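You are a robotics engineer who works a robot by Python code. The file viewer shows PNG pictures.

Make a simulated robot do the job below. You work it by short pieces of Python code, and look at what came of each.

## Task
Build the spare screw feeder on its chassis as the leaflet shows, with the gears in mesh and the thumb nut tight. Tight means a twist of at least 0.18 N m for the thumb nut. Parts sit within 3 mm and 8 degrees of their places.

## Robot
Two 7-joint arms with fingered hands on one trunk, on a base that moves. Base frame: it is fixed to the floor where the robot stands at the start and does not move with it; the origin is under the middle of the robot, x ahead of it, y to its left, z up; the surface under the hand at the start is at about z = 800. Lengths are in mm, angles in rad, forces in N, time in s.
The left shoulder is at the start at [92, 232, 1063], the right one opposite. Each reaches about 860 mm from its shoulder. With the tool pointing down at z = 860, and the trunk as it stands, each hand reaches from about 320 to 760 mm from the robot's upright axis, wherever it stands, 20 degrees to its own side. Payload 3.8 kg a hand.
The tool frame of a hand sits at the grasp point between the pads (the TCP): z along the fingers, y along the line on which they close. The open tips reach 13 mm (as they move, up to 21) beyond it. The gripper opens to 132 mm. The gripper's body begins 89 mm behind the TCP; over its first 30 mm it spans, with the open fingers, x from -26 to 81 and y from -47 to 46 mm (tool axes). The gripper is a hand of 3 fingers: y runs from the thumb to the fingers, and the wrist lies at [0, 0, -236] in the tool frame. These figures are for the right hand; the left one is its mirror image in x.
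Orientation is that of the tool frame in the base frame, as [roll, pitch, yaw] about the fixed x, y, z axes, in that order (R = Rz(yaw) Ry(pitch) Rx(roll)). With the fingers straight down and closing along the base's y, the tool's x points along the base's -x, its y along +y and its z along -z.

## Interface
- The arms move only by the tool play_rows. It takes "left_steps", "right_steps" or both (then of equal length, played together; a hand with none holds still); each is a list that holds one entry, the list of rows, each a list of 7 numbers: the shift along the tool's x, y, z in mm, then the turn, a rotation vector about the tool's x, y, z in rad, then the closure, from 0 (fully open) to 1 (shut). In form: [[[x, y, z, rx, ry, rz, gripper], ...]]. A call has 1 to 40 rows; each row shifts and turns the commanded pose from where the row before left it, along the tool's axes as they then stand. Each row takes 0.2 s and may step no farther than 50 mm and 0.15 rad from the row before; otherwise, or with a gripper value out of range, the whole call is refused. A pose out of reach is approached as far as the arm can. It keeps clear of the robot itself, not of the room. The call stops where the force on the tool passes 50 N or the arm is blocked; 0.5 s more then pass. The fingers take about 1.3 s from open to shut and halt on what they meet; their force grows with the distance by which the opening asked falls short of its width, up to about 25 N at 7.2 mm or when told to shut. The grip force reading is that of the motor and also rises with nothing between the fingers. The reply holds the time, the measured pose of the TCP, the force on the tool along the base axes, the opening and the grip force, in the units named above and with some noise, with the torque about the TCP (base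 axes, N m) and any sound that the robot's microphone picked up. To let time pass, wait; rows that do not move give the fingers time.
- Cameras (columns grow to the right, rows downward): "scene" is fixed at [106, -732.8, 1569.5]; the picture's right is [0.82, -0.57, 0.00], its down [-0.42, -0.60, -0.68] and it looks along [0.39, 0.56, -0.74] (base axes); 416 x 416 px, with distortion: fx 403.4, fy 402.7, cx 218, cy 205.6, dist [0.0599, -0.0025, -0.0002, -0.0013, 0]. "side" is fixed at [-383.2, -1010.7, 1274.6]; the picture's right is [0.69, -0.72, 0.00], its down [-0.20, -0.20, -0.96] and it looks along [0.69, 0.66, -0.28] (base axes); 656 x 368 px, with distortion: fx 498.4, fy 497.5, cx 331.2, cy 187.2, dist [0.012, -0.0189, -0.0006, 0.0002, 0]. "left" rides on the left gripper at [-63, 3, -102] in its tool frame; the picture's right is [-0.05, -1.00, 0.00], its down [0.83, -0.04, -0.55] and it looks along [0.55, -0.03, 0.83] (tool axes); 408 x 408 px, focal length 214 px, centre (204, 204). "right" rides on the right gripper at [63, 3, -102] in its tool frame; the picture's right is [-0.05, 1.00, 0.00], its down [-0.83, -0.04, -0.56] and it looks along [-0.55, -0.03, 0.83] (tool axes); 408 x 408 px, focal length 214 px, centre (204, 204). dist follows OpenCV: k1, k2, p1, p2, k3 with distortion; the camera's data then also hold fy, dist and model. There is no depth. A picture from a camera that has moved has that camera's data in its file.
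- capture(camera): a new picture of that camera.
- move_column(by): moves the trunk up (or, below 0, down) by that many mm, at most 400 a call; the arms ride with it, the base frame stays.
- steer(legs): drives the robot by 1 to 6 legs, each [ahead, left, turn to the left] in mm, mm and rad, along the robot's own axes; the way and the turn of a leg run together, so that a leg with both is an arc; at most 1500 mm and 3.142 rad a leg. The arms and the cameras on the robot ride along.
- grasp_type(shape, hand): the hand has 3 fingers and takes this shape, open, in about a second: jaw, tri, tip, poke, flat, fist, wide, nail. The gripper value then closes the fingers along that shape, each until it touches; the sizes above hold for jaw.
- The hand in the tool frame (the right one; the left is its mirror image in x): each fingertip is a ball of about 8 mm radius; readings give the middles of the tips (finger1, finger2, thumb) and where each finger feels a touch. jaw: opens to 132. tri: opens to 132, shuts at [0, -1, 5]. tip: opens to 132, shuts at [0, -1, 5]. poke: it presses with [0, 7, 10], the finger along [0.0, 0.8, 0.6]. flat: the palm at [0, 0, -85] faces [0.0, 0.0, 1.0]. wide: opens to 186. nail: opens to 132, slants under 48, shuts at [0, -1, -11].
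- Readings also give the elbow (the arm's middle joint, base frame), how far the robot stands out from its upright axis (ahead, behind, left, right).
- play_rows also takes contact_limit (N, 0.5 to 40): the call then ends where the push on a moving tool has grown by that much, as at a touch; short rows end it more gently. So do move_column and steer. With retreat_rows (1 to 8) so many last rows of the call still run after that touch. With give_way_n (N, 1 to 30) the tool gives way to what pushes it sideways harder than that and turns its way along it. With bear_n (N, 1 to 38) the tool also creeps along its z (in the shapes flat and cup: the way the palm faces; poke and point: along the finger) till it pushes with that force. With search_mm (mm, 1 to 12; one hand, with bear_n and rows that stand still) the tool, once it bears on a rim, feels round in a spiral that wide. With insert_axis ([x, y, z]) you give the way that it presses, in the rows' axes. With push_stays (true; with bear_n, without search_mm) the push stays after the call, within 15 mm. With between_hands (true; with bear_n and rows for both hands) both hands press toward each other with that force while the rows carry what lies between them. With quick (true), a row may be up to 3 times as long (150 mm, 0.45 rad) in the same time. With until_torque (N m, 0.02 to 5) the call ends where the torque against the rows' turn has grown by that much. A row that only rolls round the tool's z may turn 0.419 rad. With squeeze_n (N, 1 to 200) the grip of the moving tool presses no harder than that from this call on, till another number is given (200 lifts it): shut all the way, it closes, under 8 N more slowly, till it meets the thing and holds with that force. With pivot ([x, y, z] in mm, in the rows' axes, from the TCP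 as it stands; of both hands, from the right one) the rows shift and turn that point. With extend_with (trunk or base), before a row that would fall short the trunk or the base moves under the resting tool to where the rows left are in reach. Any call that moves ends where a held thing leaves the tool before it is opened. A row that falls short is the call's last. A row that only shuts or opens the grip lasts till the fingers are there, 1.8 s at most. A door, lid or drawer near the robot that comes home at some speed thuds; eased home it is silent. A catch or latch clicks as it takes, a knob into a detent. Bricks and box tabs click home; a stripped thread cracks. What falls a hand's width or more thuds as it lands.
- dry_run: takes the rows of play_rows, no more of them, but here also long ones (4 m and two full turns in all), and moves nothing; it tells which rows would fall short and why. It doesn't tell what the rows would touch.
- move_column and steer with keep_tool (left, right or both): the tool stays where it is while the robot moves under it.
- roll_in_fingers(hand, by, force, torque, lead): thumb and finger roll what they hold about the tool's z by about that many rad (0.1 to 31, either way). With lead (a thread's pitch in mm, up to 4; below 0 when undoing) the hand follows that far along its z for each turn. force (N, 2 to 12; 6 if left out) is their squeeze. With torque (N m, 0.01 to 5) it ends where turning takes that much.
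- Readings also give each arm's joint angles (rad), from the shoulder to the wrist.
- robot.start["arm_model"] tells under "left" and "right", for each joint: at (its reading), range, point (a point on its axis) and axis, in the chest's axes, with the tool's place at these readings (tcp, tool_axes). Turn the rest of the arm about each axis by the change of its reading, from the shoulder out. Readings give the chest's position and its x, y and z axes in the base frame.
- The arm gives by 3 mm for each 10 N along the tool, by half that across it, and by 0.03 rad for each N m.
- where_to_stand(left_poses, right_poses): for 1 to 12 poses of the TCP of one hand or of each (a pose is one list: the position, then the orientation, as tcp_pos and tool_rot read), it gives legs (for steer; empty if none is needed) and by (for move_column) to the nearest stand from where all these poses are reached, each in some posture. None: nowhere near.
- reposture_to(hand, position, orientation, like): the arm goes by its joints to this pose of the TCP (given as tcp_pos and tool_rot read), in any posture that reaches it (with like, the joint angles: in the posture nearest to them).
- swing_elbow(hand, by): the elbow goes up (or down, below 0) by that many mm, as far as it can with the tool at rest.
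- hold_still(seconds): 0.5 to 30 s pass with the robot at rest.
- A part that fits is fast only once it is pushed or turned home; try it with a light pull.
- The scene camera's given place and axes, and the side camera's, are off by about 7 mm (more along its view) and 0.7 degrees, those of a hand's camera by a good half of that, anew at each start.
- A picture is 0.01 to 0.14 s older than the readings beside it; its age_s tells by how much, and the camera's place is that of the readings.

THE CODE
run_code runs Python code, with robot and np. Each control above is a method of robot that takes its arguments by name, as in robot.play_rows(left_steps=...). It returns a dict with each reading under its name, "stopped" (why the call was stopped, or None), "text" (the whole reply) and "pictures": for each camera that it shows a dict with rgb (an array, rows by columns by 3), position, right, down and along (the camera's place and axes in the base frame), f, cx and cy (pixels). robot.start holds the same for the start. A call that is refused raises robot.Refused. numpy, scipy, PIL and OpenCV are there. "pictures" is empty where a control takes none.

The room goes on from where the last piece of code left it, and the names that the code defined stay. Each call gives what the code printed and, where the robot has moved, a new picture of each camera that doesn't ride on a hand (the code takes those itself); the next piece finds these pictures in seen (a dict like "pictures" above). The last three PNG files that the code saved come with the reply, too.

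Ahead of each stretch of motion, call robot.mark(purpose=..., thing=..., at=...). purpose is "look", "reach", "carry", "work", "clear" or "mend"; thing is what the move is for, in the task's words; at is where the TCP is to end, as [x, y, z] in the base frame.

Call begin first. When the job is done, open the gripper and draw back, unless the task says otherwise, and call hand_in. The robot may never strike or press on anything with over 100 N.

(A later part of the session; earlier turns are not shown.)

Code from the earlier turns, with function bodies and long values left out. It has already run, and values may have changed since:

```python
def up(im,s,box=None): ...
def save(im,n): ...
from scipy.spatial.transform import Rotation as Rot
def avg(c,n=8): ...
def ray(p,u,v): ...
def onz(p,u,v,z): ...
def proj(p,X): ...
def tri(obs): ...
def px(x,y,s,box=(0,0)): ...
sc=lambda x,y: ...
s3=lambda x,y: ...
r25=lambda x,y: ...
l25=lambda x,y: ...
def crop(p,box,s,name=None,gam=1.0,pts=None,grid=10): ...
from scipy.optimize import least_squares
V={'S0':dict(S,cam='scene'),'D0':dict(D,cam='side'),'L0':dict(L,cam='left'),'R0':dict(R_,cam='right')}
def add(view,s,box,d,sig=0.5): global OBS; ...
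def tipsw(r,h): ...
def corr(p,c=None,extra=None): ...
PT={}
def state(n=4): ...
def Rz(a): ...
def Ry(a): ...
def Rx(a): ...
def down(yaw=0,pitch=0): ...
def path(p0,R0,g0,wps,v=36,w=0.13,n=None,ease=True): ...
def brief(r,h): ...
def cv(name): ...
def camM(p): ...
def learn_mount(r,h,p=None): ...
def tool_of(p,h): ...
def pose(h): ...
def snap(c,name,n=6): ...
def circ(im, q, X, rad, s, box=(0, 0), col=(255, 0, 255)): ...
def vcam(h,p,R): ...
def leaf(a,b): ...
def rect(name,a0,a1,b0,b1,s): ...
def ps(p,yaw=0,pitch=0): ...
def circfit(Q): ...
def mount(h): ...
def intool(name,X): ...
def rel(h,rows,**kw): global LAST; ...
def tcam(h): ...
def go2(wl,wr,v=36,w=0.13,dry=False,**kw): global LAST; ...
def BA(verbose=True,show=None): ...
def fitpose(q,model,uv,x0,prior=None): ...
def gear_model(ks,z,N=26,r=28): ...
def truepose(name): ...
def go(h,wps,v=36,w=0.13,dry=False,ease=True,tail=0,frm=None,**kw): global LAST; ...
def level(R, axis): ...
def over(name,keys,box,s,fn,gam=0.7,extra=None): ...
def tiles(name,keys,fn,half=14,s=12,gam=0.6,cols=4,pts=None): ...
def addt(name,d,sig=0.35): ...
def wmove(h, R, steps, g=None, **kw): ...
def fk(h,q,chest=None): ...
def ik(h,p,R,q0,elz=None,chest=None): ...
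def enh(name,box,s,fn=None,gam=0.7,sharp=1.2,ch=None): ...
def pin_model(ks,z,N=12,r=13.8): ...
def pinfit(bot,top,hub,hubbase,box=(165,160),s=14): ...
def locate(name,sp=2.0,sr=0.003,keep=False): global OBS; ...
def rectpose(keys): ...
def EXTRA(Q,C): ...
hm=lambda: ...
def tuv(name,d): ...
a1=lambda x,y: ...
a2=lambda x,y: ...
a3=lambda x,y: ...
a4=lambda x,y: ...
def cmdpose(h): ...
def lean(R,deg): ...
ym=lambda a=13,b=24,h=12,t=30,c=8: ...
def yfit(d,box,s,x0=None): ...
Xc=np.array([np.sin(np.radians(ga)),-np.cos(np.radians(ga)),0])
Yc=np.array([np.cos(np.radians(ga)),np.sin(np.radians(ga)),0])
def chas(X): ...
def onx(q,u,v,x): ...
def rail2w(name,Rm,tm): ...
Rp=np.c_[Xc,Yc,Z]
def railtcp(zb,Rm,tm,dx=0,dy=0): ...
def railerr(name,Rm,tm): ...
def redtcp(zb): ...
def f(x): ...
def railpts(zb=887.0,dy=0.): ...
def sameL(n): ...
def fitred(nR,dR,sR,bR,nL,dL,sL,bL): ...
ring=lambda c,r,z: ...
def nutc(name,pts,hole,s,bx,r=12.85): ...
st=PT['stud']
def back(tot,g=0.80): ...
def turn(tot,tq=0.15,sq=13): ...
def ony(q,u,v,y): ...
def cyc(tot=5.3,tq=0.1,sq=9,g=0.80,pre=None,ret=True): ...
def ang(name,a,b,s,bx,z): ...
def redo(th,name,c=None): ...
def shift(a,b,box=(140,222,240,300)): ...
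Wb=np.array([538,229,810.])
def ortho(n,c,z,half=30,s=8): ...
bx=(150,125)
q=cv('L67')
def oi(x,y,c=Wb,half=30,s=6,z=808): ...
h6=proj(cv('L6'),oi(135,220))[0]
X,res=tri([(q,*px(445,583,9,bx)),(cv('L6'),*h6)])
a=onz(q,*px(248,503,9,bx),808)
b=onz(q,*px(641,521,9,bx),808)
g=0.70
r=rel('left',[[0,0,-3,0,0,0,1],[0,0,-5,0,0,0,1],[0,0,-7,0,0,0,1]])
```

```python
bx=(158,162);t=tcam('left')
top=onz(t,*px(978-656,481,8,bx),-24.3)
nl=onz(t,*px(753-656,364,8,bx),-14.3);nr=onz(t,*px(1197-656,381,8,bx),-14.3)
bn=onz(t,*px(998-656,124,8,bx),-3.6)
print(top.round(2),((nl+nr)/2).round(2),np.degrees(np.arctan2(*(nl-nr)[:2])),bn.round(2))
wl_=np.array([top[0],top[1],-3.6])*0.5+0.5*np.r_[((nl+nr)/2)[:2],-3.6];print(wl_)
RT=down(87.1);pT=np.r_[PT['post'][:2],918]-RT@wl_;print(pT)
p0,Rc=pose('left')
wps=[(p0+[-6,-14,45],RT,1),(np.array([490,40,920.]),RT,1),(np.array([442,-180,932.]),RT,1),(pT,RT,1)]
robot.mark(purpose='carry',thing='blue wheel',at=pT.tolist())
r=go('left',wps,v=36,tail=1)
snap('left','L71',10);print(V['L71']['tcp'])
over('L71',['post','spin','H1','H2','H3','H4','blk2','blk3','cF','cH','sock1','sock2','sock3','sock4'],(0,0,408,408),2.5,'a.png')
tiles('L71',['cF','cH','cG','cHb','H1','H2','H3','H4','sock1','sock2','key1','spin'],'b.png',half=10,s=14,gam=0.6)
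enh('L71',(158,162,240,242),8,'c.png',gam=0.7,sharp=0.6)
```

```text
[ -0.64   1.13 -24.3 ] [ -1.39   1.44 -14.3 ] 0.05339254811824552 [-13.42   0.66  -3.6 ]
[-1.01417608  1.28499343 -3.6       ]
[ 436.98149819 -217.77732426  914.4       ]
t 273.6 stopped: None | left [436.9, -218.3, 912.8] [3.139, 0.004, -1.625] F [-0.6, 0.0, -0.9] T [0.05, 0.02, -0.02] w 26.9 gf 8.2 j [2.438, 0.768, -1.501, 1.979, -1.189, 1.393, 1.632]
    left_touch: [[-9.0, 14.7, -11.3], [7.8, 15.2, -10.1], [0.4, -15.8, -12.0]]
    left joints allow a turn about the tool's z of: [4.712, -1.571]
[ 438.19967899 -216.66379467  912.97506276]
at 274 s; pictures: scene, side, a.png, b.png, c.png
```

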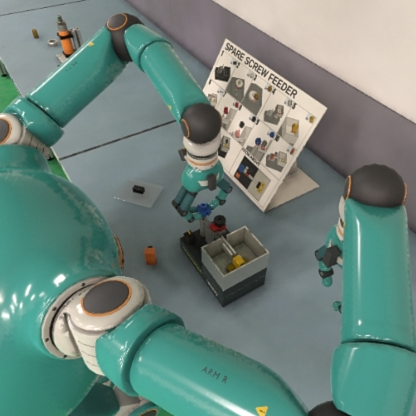

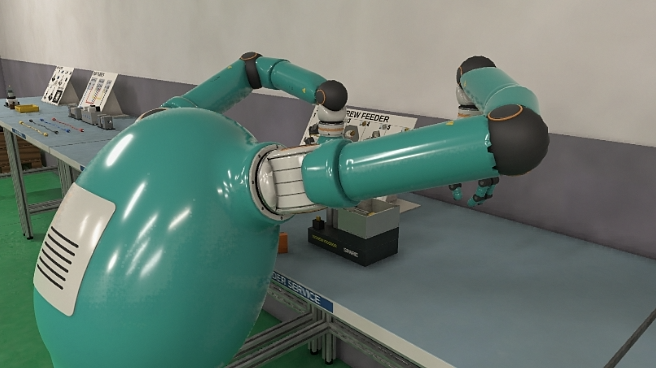

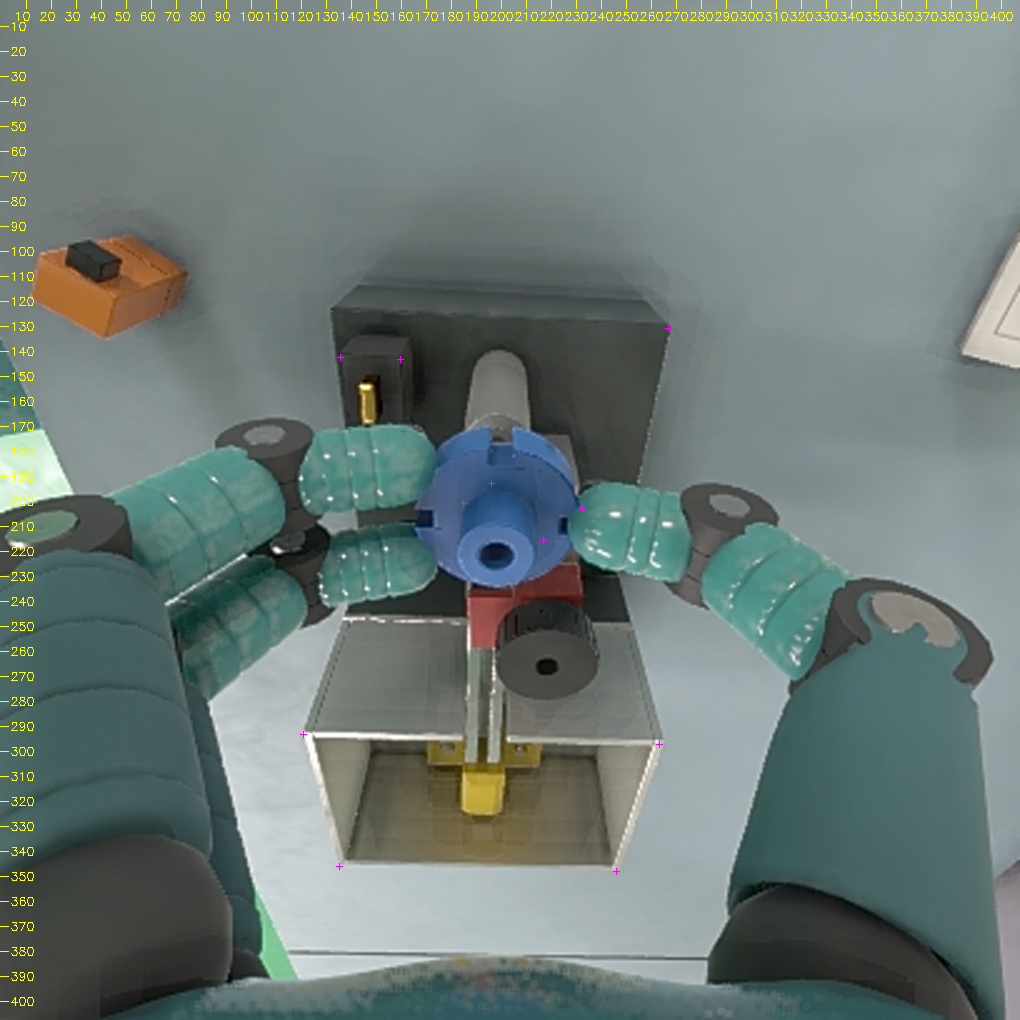

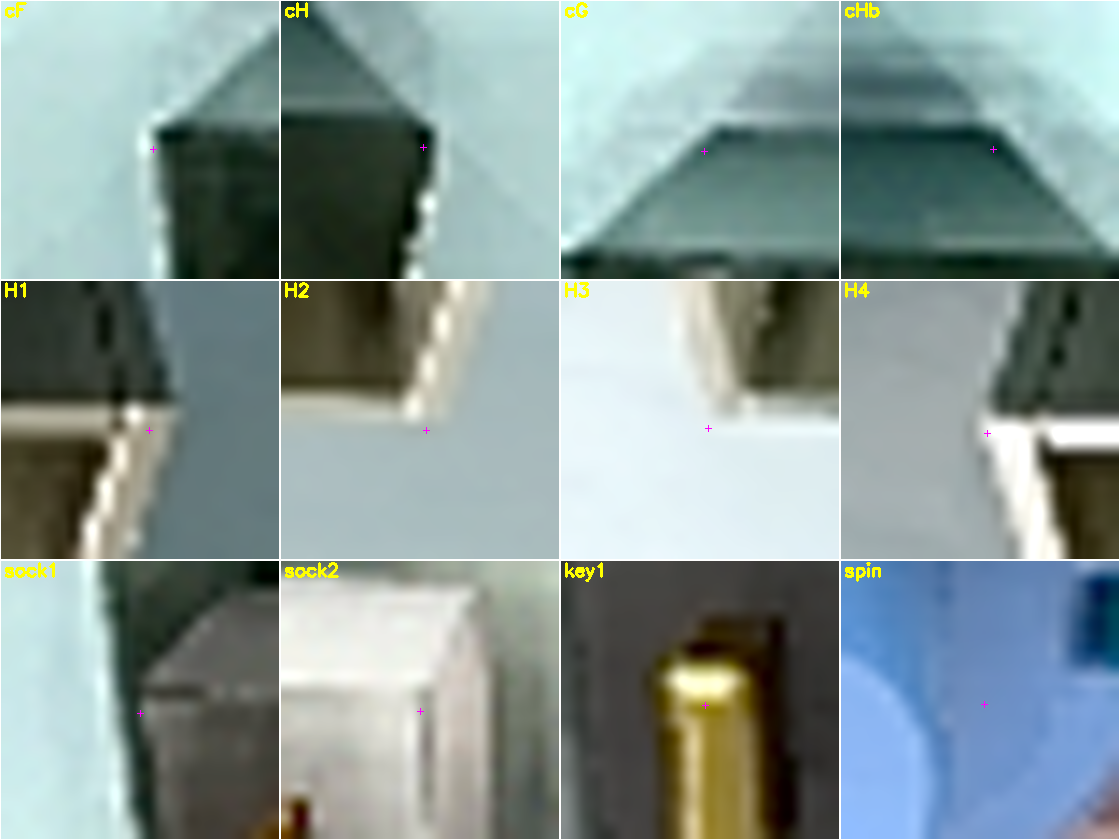

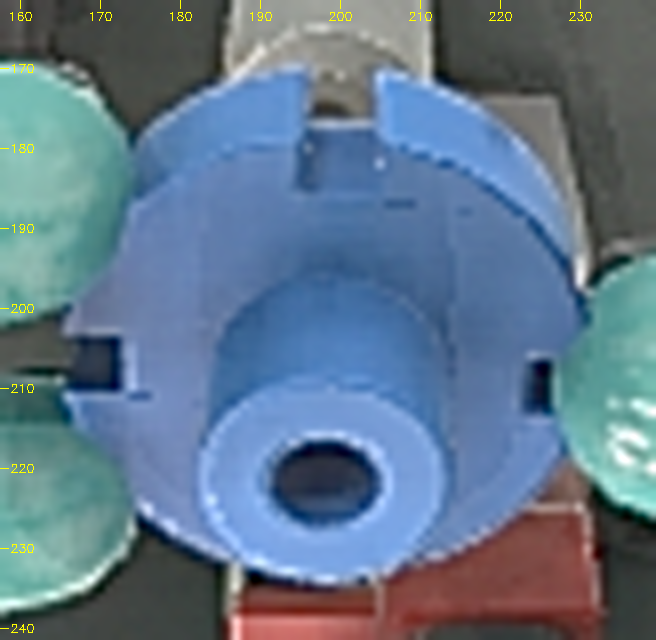

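```python
addt('L71',{'cF':(153,128),'cH':(436,125),'cG':(714,125),'cHb':(1000,125),'H1':(177,403),'H2':(440,421),'H3':(715,417),'H4':(987,415),'sock1':(140,693),'sock2':(428,689)})
locate('L71');tp,tR=truepose('L71')
# wheel features in two views with known hand motion (L67 free, L68/L69 nearer) 
F67={'hole':(445,583),'nL':(248,503),'nR':(641,521),'t1':(420,344),'t2':(486,348),'b1':(424,295),'b2':(487,298)}
F71={'hole':(324,483),'nL':(98,365),'nR':(543,384),'t1':(296,189),'t2':(375,192),'b1':(304,128),'b2':(376,128)}
def model(p): # hub height, disc thickness, notch mid radius, inner radius, half width
    hh,dt,rm,ri,hw=p
    return {'hole':(0,0,-dt-hh),'nL':(0,rm,-dt),'nR':(0,-rm,-dt),'t1':(-ri,hw,-dt),'t2':(-ri,-hw,-dt),'b1':(-ri,hw,0),'b2':(-ri,-hw,0)}
def f(x):
    M=model(x[:5]);r=[]
    for F,s_,b_,o,rv in[(F67,9,(150,125),x[5:8],np.r_[0,0,x[11]]),(F71,8,(158,162),x[8:11],np.r_[x[13:15],x[12]])]:
        R=Rot.from_rotvec(rv).as_matrix()
        r+=list((proj(t,[o+R@np.array(M[k]) for k in F])-[px(*F[k],s_,b_) for k in F]).ravel()/0.25)
    r+=[(x[7]-33.9)/0.7,(x[10]+3.4)/0.7,(x[7]-x[10]-37.3)/0.6,x[13]/0.01,x[14]/0.01]
    return r
s=least_squares(f,[10,10.5,14.5,12.4,2.3,3,0.7,33,-1,1.3,-3.6,0,0,0,0]);print(s.x.round(2),np.round(s.fun,1))
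wl_=s.x[8:11];w=tp+tR@wl_;print('bottom centre rel post',(Rp.T@(w-PT['post'])).round(2))
print('nut hole check',(Rp.T@(onz(cv('L71'),*px(547,666,2.5),924.1)-st)).round(2))
```

```text
L71 offs [ 0.   -0.03  0.09] [-0.5  -1.34  0.11] {'cF': [0.3, -0.2], 'cH': [-0.2, -0.3], 'cG': [-0.4, 0.4], 'cHb': [0.1, 0.1], 'H1': [-0.9, 0.7], 'H2': [-0.1, -0.2], 'H3': [0.1, 0.1], 'H4': [0.5, 0.2], 'sock1': [0.3, -0.3], 'sock2': [-0.1, -0.2]}
[ 1.114e+01  8.750e+00  1.445e+01  1.333e+01  2.340e+00  3.980e+00
  9.300e-01  3.387e+01  3.400e-01  1.170e+00 -3.270e+00  0.000e+00
  2.000e-02 -0.000e+00  0.000e+00] [-0.5  1.3  1.3 -0.  -0.9 -0.1  0.3 -1.   0.4 -1.3 -0.3  0.5 -0.3  0.6
 -0.8 -0.8  0.5 -0.9  2.1  0.9  0.8  0.4  0.2  1.1 -1.6 -1.4 -1.2  0.7
 -0.   0.2 -0.3 -0.4  0.3]
bottom centre rel post [1.55 0.86 6.61]
nut hole check [0.81 0.57 4.61]
at 274 s; pictures: none, as the robot has not moved
```

```python
F67.update({'o1':(430,242),'o2':(494,247)});F71.update({'o1':(304,67),'o2':(378,70)})
RIM67=[(222,520),(668,555),(300,655),(580,668),(390,697),(500,699),(560,322),(640,405)]
RIM71=[(64,400),(112,490),(200,555),(500,525),(545,475),(460,168),(530,220),(575,290)]
BOT71=[(150,138),(220,90),(450,92),(520,145)];BOT67=[(300,292),(360,256),(560,272),(620,322)]
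HUB67=[(341,580),(551,580),(445,487),(445,674),(370,645),(522,645),(370,515),(522,517)]
HUB71=[(198,480),(447,484),(324,380),(324,584),(236,556),(412,556)]
def f(x):
    M=model(x[:5]);Ro=x[15];xo=np.sqrt(Ro**2-x[4]**2);M['o1']=(-xo,x[4],0);M['o2']=(-xo,-x[4],0);r=[]
    for F,s_,b_,o,rv,rim,bot,hub in[(F67,9,(150,125),x[5:8],np.r_[0,0,x[11]],RIM67,BOT67,HUB67),(F71,8,(158,162),x[8:11],np.r_[0,0,x[12]],RIM71,BOT71,HUB71)]:
        R=Rot.from_rotvec(rv).as_matrix()
        r+=list((proj(t,[o+R@np.array(M[k]) for k in F])-[px(*F[k],s_,b_) for k in F]).ravel()/0.25)
        for P_,z,rr in[(rim,o[2]-x[1],Ro),(bot,o[2],Ro),(hub,o[2]-x[1]-x[0],x[16])]:
            r+=[(np.linalg.norm(onz(t,*px(*p,s_,b_),z)[:2]-o[:2])-rr)/0.2 for p in P_]
    r+=[(x[7]-33.9)/0.7,(x[10]+3.4)/0.7,(x[7]-x[10]-37.3)/0.6,x[13]/0.01,x[14]/0.01]
    return r
s=least_squares(f,[10,10.5,14.5,12.4,2.3,3,0.7,33,-1,1.3,-3.6,0,0,0,0,16.6,7.3],loss='soft_l1');np.set_printoptions(suppress=True);print(s.x.round(2),np.round(s.fun,1))
wl_=s.x[8:11];w=tp+tR@wl_;print('bottom centre rel post',(Rp.T@(w-PT['post'])).round(2))
# post top face seen beyond the wheel
print([ (Rp.T@(onz(cv('L71'),*px(x,y,8,(158,162)),z)-PT['post'])).round(1) for z in(893,) for x,y in[(330,24),(240,66),(420,66),(330,104)]])
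```

```text
[11.07  9.59 14.39 12.96  2.33  3.44  0.88 33.86 -0.31  1.08 -3.48  0.01
  0.01 -0.    0.   16.98  7.37] [-0.1  0.7  1.4 -0.9 -0.3 -0.4  0.8  0.1  1.  -0.1  0.3 -0.5  0.2 -0.3
 -1.4  0.7 -1.6  0.1 -1.7  0.1 -0.1  0.8  0.2  0.5 -1.  -3.5  0.6  1.
  0.1 -0.1 -1.1 -0.1  0.6 -0.4 -0.8 -0.4 -0.1  0.3 -0.7  0.4  0.2 -0.2
  3.5  1.4  0.5  2.9  0.2  3.5 -1.4 -2.4 -1.  -0.4 -0.1  0.4 -0.   1.
 -0.4  0.2  1.4 -0.1 -2.1 -0.2 -0.7 -1.2 -2.4 -1.   1.1  0.4 -0.6 -0.5
 -0.   1.8  1.2  1.5 -0.1 -0.1  0.1 -0.   0. ]
bottom centre rel post [0.9  0.95 6.81]
[array([ -9. ,   0.4, -16.8]), array([ -5.2,  -6.5, -16.8]), array([ -5.9,   7.5, -16.8]), array([ -2.3,   0.6, -16.8])]
at 274 s; pictures: none, as the robot has not moved
```

```python
c=-1.05*Xc-0.65*Yc
robot.mark(purpose='carry',thing='blue wheel',at=(tp+c-[0,0,24]).tolist())
r=wmove('left',tR,[c+[0,0,-3]]+[[0,0,-2]]*4+[[0,0,-3]]*3+[[0,0,-2]]*3,contact_limit=3)
snap('left','L72',10);print(V['L72']['tcp'])
enh('L72',(140,130,270,300),6,'c.png',gam=0.7,sharp=0.6)
snap('side','D9',10);u,v=proj(cv('D9'),PT['post'])[0].astype(int);enh('D9',(u-30,v-25,u+40,v+35),12,'b.png',sharp=0.6)
```

```text
t 275.5 stopped: stopped in row 7 (left hand): the force on the tool changed by as much as was asked; the commanded pose now lies on the row's line, as far along as the tool got | left [434.9, -216.1, 901.6] [3.139, 0.002, -1.625] F [0.0, -1.7, -0.4] T [-0.01, 0.03, 0.0] w 26.7 gf 8.1 j [2.421, 0.766, -1.513, 1.997, -1.215, 1.375, 1.644]
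    left_touch: [[-7.4, 14.3, -11.0], [8.4, 14.6, -10.6], [0.6, -15.3, -11.5]]
    left joints allow a turn about the tool's z of: [4.712, -1.571]
    stopped in row 7 (left hand): the force on the tool changed by as much as was asked; the commanded pose now lies on the row's line, as far along as the tool got
[ 437.0541907  -216.00084333  901.29746489]
at 276 s; pictures: scene, side, c.png, b.png
```

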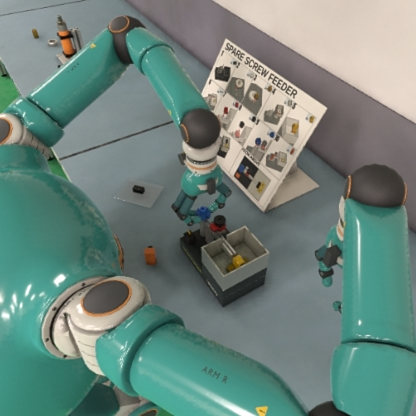

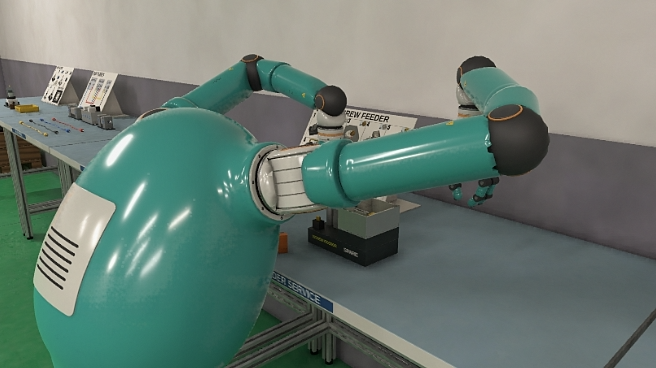

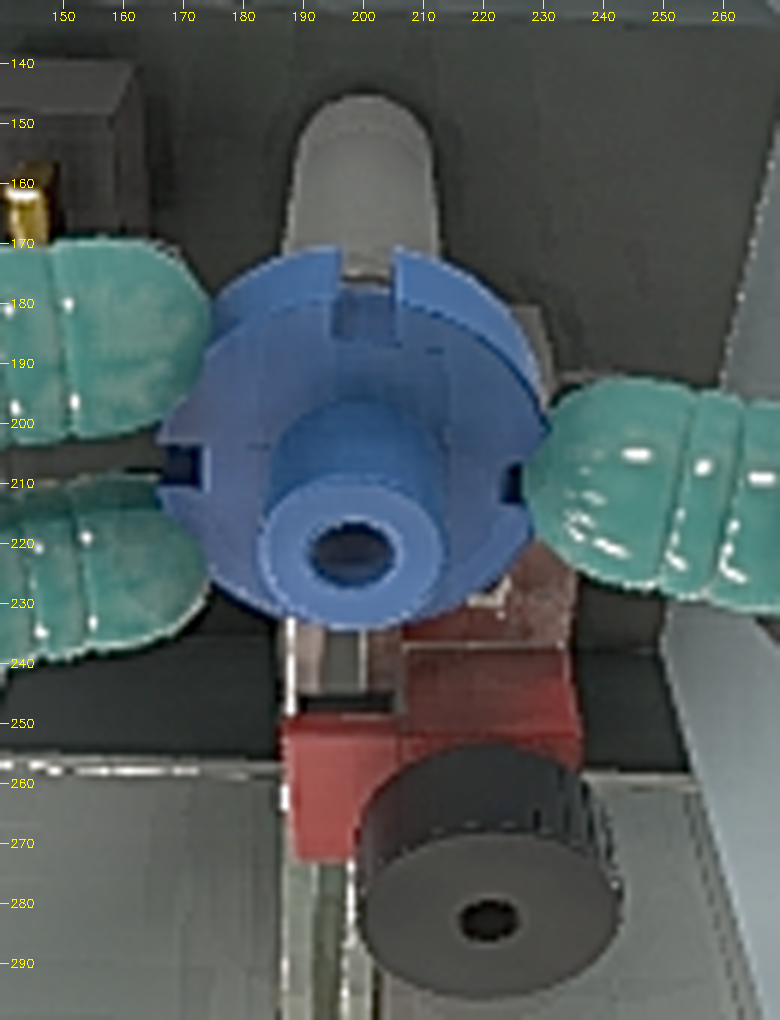

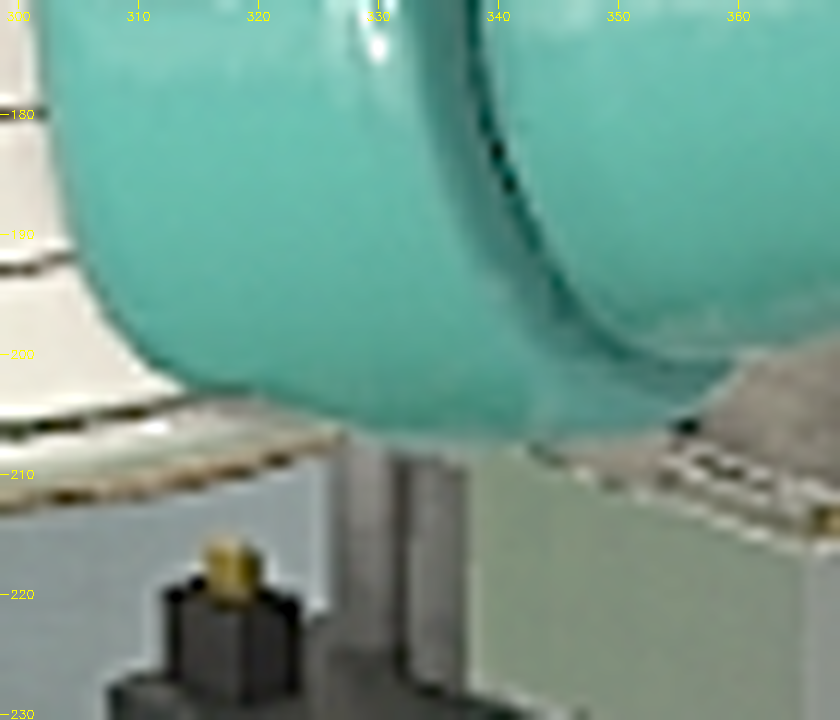

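```python
tiles('L72',['cF','cH','cG','cHb','H1','H2','H3','H4'],'b.png',half=10,s=14,gam=0.6)
print(cmdpose('left')[0])
```

```text
[ 435.66750299 -216.30845584  901.14160725]
at 276 s; pictures: scene, side, b.png
```

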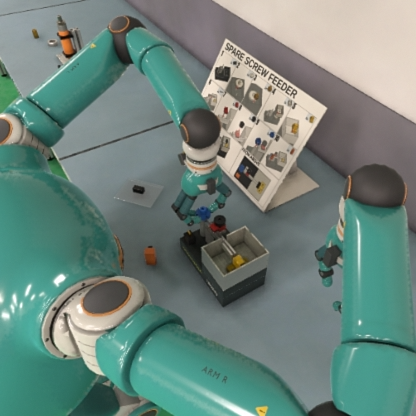

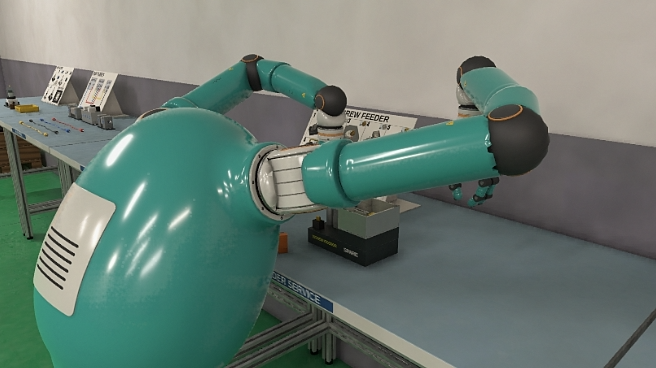

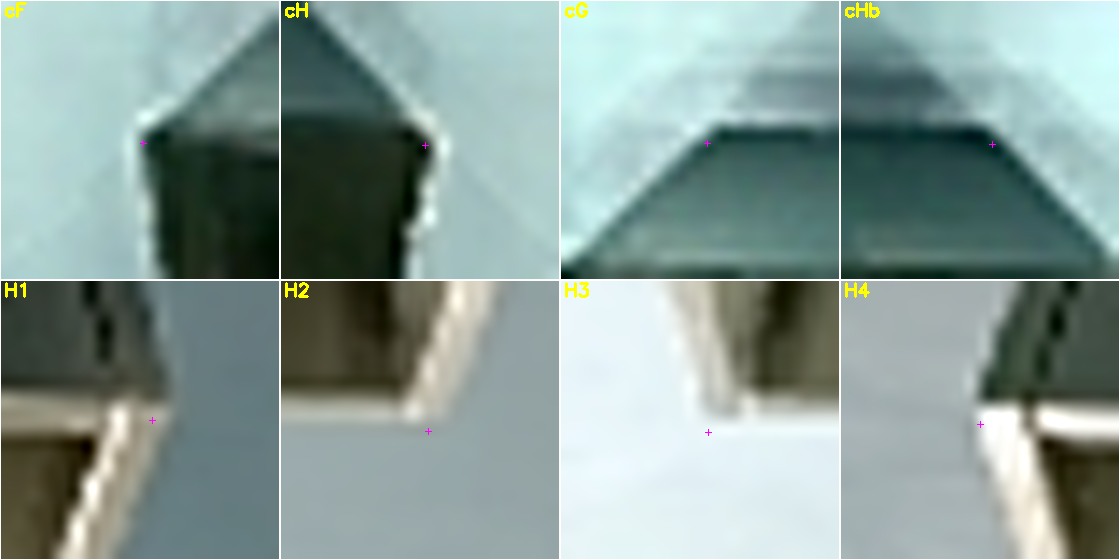

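```python
addt('L72',{'cF':(140,135),'cH':(436,135),'cG':(716,124),'cHb':(994,124),'H1':(173,397),'H2':(442,421),'H3':(708,417),'H4':(978,402)})
locate('L72');tp,tR=truepose('L72')
e=Rp.T@(tp+tR@wl_-PT['post']);print('free-grip bottom centre rel post',e.round(2))
c=float(np.clip(-e[0],0.3,0.9))*Xc+float(np.clip(-e[1]+0.3,-0.5,0.5))*Yc
r=wmove('left',tR,[c+[0,0,-1.5]]+[[0,0,-2.5]]*3+[[0,0,-2]]*3,contact_limit=4)
snap('left','L73',10);print(V['L73']['tcp'])
enh('L73',(140,130,270,310),6,'c.png',gam=0.7,sharp=0.6)
tiles('L73',['cF','cH','cG','cHb','H1','H2','H3','H4'],'b.png',half=10,s=14,gam=0.6)
```

```text
L72 offs [ 0.04 -0.05  0.03] [-0.3  -0.99  0.42] {'cF': [0.6, -0.8], 'cH': [-0.3, -0.7], 'cG': [-0.3, 0.2], 'cHb': [0.2, 0.2], 'H1': [-0.9, 0.4], 'H2': [-0.4, -0.1], 'H3': [0.4, 0.2], 'H4': [0.5, 0.3]}
free-grip bottom centre rel post [-0.07 -0.05 -4.55]
t 277.8 stopped: stopped in row 7 (left hand): the force on the tool changed by as much as was asked; the commanded pose now lies on the row's line, as far along as the tool got | left [435.5, -216.8, 888.6] [3.139, 0.002, -1.625] F [0.0, -0.7, 1.5] T [0.01, -0.03, 0.04] w 26.7 gf 8.1 j [2.4, 0.757, -1.527, 2.004, -1.244, 1.356, 1.656]
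    left_touch: [[-7.8, 15.2, -10.6], [8.7, 15.8, -9.6], [0.1, -15.8, -11.9]]
    left joints allow a turn about the tool's z of: [4.712, -1.745]
    stopped in row 7 (left hand): the force on the tool changed by as much as was asked; the commanded pose now lies on the row's line, as far along as the tool got
[ 435.87368776 -217.05082797  886.96483621]
at 278 s; pictures: scene, side, c.png, b.png
```

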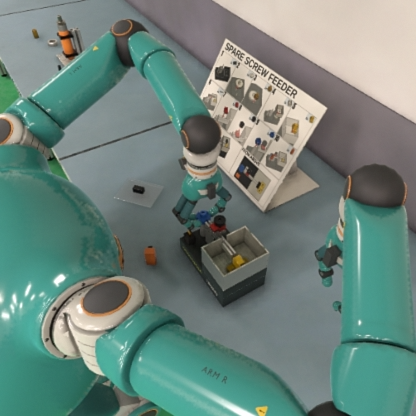

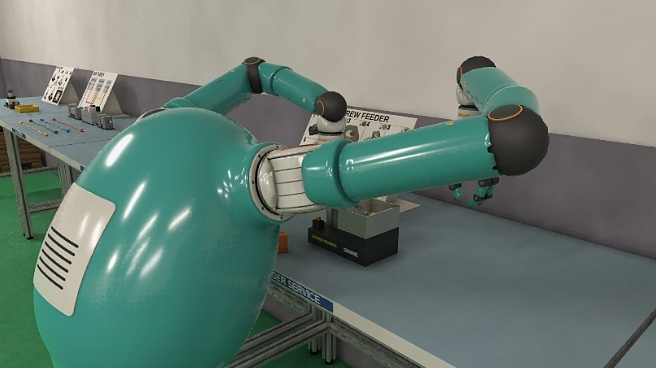

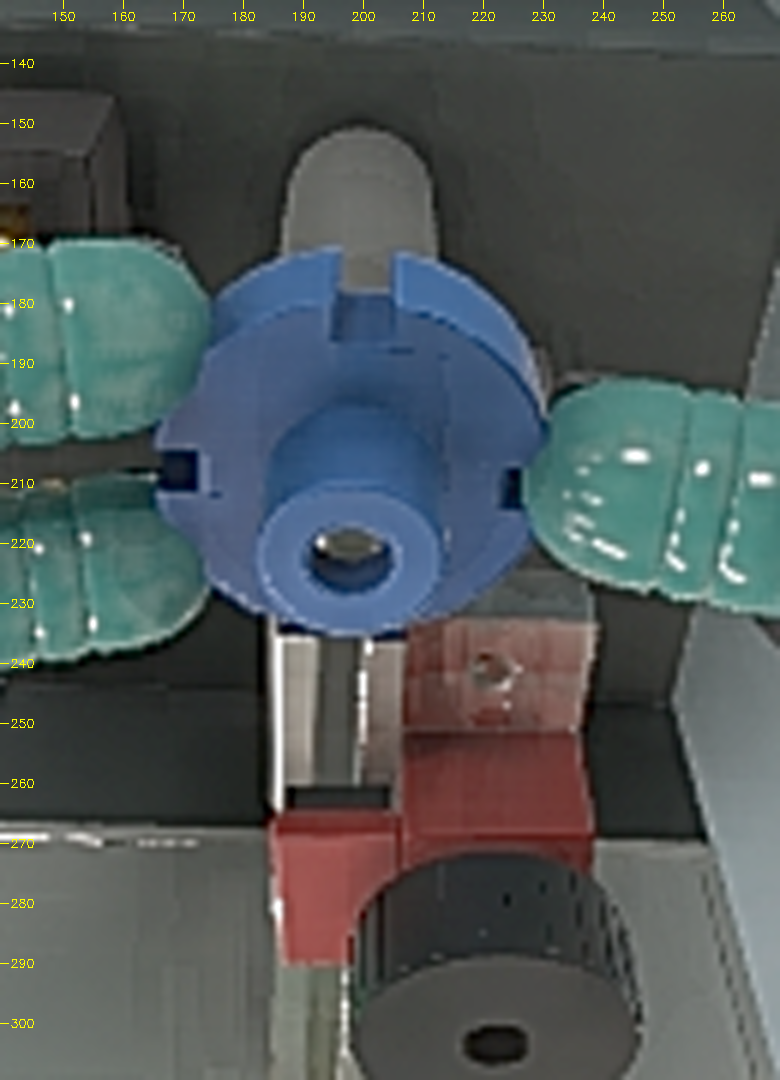

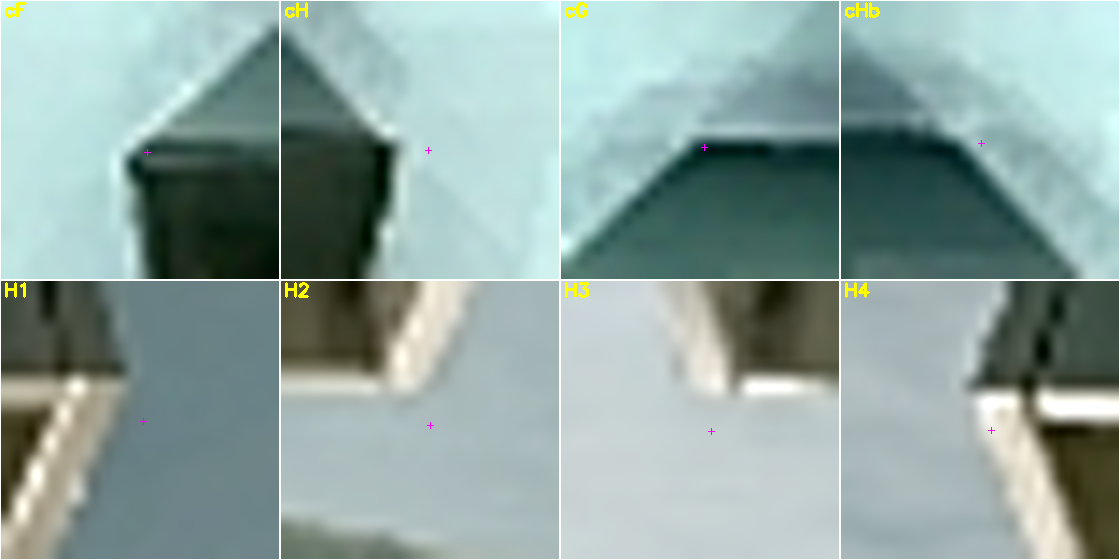

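```python
addt('L73',{'cF':(122,158),'cH':(402,146),'cG':(696,138),'cHb':(960,138),'H1':(129,372),'H2':(418,398),'H3':(694,400),'H4':(970,390)})
locate('L73');tp,tR=truepose('L73')
print('wheel bottom',(tp+tR@wl_).round(1),'shoulder',ony(cv('L39'),186.8,286.3,PT['post'][1]).round(1))
so=np.array([307,-189,820.]);T=[]
for n,s_ in[('L71',7),('L26',7),('R29',7),('L73',7)]:
    u,v=proj(cv(n),so)[0].astype(int);u=max(u,40);v=max(v,35);print(n,(u-40,v-35))
    T.append(enh(n,(u-40,v-35,u+40,v+35),7,None,gam=0.7,sharp=0.6))
save(np.vstack([np.hstack(T[:2]),np.hstack(T[2:])]),'a.png')
u,v=proj(cv('S5'),so)[0].astype(int);print('S5',u-15,v-15);a=enh('S5',(u-15,v-15,u+15,v+15),18,None,sharp=0.6)
u,v=proj(cv('D0'),so)[0].astype(int);print('D0',u-15,v-15);b=enh('D0',(u-15,v-15,u+15,v+15),18,None,sharp=0.6)
save(np.hstack([a,b]),'b.png')
```

```text
L73 offs [0.07 0.   0.01] [ 1.01 -0.14  1.6 ] {'cF': [1.0, -1.2], 'cH': [-0.2, -0.5], 'cG': [-0.2, 0.2], 'cHb': [-0.2, -0.2], 'H1': [-1.1, 1.0], 'H2': [-0.5, -0.1], 'H3': [0.5, 0.2], 'H4': [0.7, 0.4]}
wheel bottom [ 435.8 -216.8  892. ] shoulder [ 435.8 -216.7  891.2]
L71 (np.int64(7), np.int64(75))
L26 (np.int64(19), 0)
R29 (np.int64(4), np.int64(37))
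L73 (0, np.int64(82))
S5 135 241
D0 267 228
at 278 s; pictures: a.png, b.png
```

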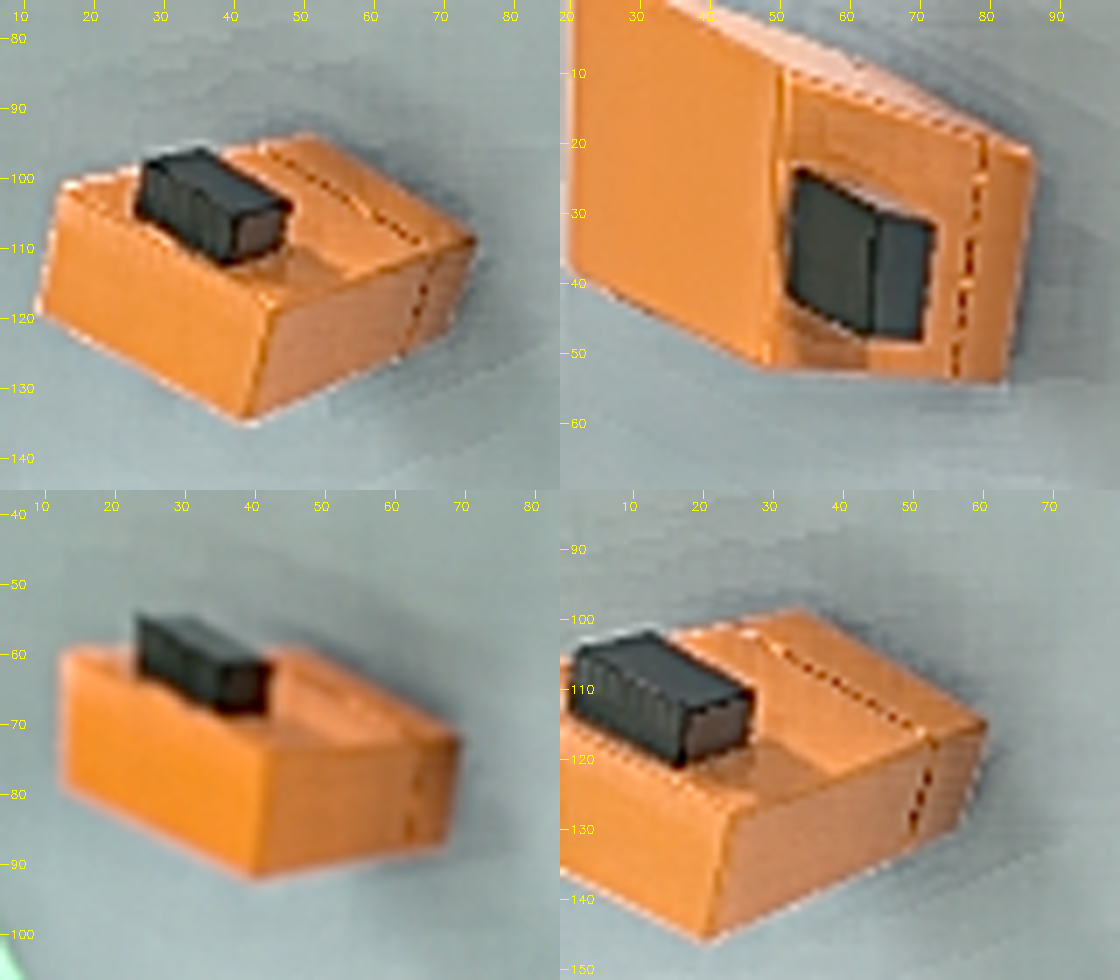

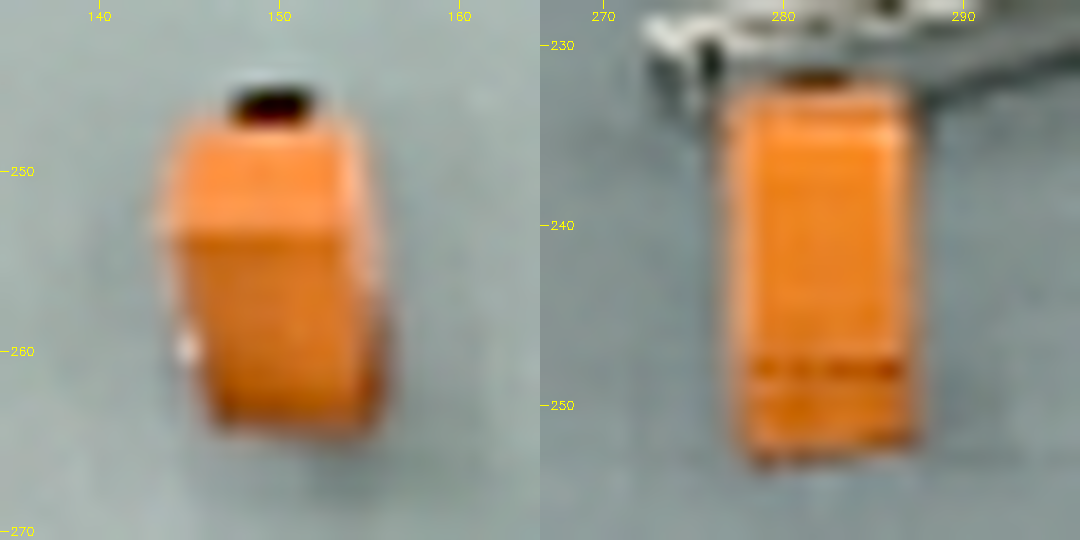

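```python
SO={'L71':((7,75),{'A':(63,185),'B':(274,308),'C':(247,427),'D':(38,312),'Ab':(313,133),'Bb':(478,240),'Cb':(448,332),'e3':(236,222),'e4':(293,205),'e2':(232,266)}),
'L26':((19,0),{'A':(225,67),'B':(208,370),'C':(12,268),'Ab':(476,152),'Bb':(446,384),'e1':(237,168),'e2':(228,298),'e3':(311,338),'e4':(363,341),'e5':(317,212)}),
'L73':((0,82),{'B':(173,326),'C':(148,453),'Ab':(243,118),'Bb':(428,232),'Cb':(398,332),'e2':(120,278),'e3':(126,220),'e4':(196,198)}),
'R29':((4,37),{'A':(62,167),'B':(270,262),'C':(258,392),'D':(60,296),'Bb':(463,248),'Cb':(446,355)})}
def smodel(W,D,H,ew,ep,e1,e2):
    return {'A':(D/2,W/2,H),'B':(D/2,-W/2,H),'C':(-D/2,-W/2,H),'D':(-D/2,W/2,H),'Ab':(D/2,W/2,0),'Bb':(D/2,-W/2,0),'Cb':(-D/2,-W/2,0),'Db':(-D/2,W/2,0),
     'e1':(D/2,ew,H-e1),'e2':(D/2,-ew,H-e1),'e3':(D/2+ep,-ew,H-e1),'e5':(D/2+ep,ew,H-e1),'e4':(D/2+ep,-ew,H-e2),'e6':(D/2+ep,ew,H-e2)}
def f(x):
    M=smodel(*x[4:]);R=Rz(x[3]);r=[]
    for n,(b_,F) in SO.items(): r+=list((proj(cv(n),[x[:3]+R@np.array(M[k]) for k in F])-[px(*F[k],7,b_) for k in F]).ravel()/0.4)
    return r
s=least_squares(f,[307,-189,800,52,24,18,42,5,6,2,10],loss='soft_l1');print(s.x.round(2),np.abs(s.fun).max())
SM=smodel(*s.x[4:]);sc=s.x[:3].copy();sy=s.x[3];SH=s.x[6]
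print('socket',[chas(PT[k]) for k in('sock1','sock2','sock3','sock4','key1','key2')])
p0,Rc=pose('left');Rs=down(sy)
sp=np.r_[sc[:2],sc[2]+SH-11-11.2]
go('left',[(p0+[0,0,35],None,0.72),(np.array([380,-205,930.]),down(72),0.72),(np.r_[sp[:2],875],Rs,0.72),(sp,Rs,0.72)],dry=True)
```

```text
[ 306.34 -190.58  798.98   55.24   21.34   15.39   43.98    4.64    6.61
    2.23   10.52] 4.444660325435121
socket [array([-138.51,  -46.58,   -8.55]), array([-138.69,  -28.96,   -8.63]), array([-115.28,  -46.36,   -8.59]), array([-115.49,  -29.35,   -8.58]), array([-132.35,  -37.43,    1.28]), array([-121.08,  -37.64,    1.29])]
9 every row is in reach
left fingertips at the last pose, as now bent (base frame): [[296.0, -167.0, 833.0], [282.0, -187.0, 833.0], [325.0, -202.0, 834.0]]
at 278 s; pictures: scene, side
```

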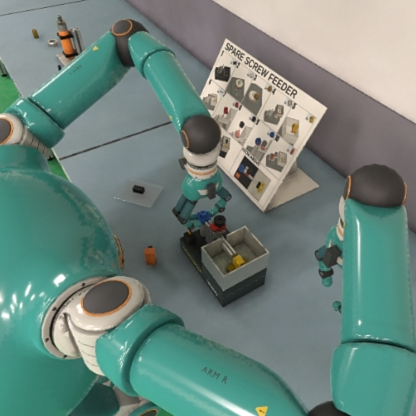

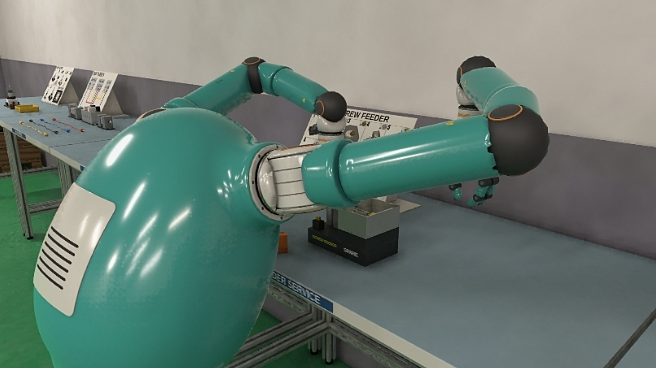

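```python
robot.mark(purpose='clear',thing='blue wheel',at=(p0+[0,0,35]).tolist())
r=rel('left',[[0,0,0,0,0,0,0.72]])
sp=np.r_[sc[:2],sc[2]+SH-12-11.2]-Rs@np.array([0,0.0,0])
hv=np.r_[sp[:2],846.]
robot.mark(purpose='reach',thing='orange sensor',at=sp.tolist())
r=go('left',[(p0+[0,0,34],None,0.72),(np.array([385,-205,932.]),down(74),0.73),(np.r_[sp[:2]+[5,-1],885],Rs,0.74),(hv,Rs,0.74)],v=30,tail=1)
print(r['left_fingertips'])
snap('left','L74',10);print(V['L74']['tcp'])
q=cv('L74');crop(V['L74'],(140,130,270,240),8,'a.png',0.8,pts=proj(q,[sc+Rz(sy)@np.array(SM[k]) for k in SM]))
crop(V['L74'],(0,0,408,408),2,'b.png',0.8,grid=50)
snap('scene','S6',10);u,v=proj(cv('S6'),PT['post'])[0].astype(int);enh('S6',(u-35,v-25,u+45,v+45),10,'c.png',sharp=0.6)
```

```text
t 279.0 stopped: None | left [435.8, -216.1, 888.4] [3.139, 0.002, -1.625] F [0.1, -0.5, 1.0] T [-0.01, -0.02, 0.01] w 34.9 gf 0.1 j [2.398, 0.759, -1.527, 2.009, -1.244, 1.354, 1.658]
    left_mean force: [-0.05, 0.0, 0.65]
    left joints allow a turn about the tool's z of: [4.712, -1.745]
t 281.2 stopped: None | left [304.9, -191.4, 843.3] [-3.14, 0.005, -2.176] F [-0.9, -0.2, -0.3] T [-0.01, -0.01, 0.03] w 35.3 gf 0.0 j [2.36, 0.667, -1.496, 2.429, -1.412, 1.272, 1.632]
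    left joints allow a turn about the tool's z of: [3.84, -1.396]
[[-12.4, 24.7, -10.8], [12.0, 24.6, -11.6], [0.5, -26.3, -11.7]]
[ 306.76659704 -190.54480463  844.68207181]
at 281 s; pictures: scene, side, a.png, b.png, c.png
```

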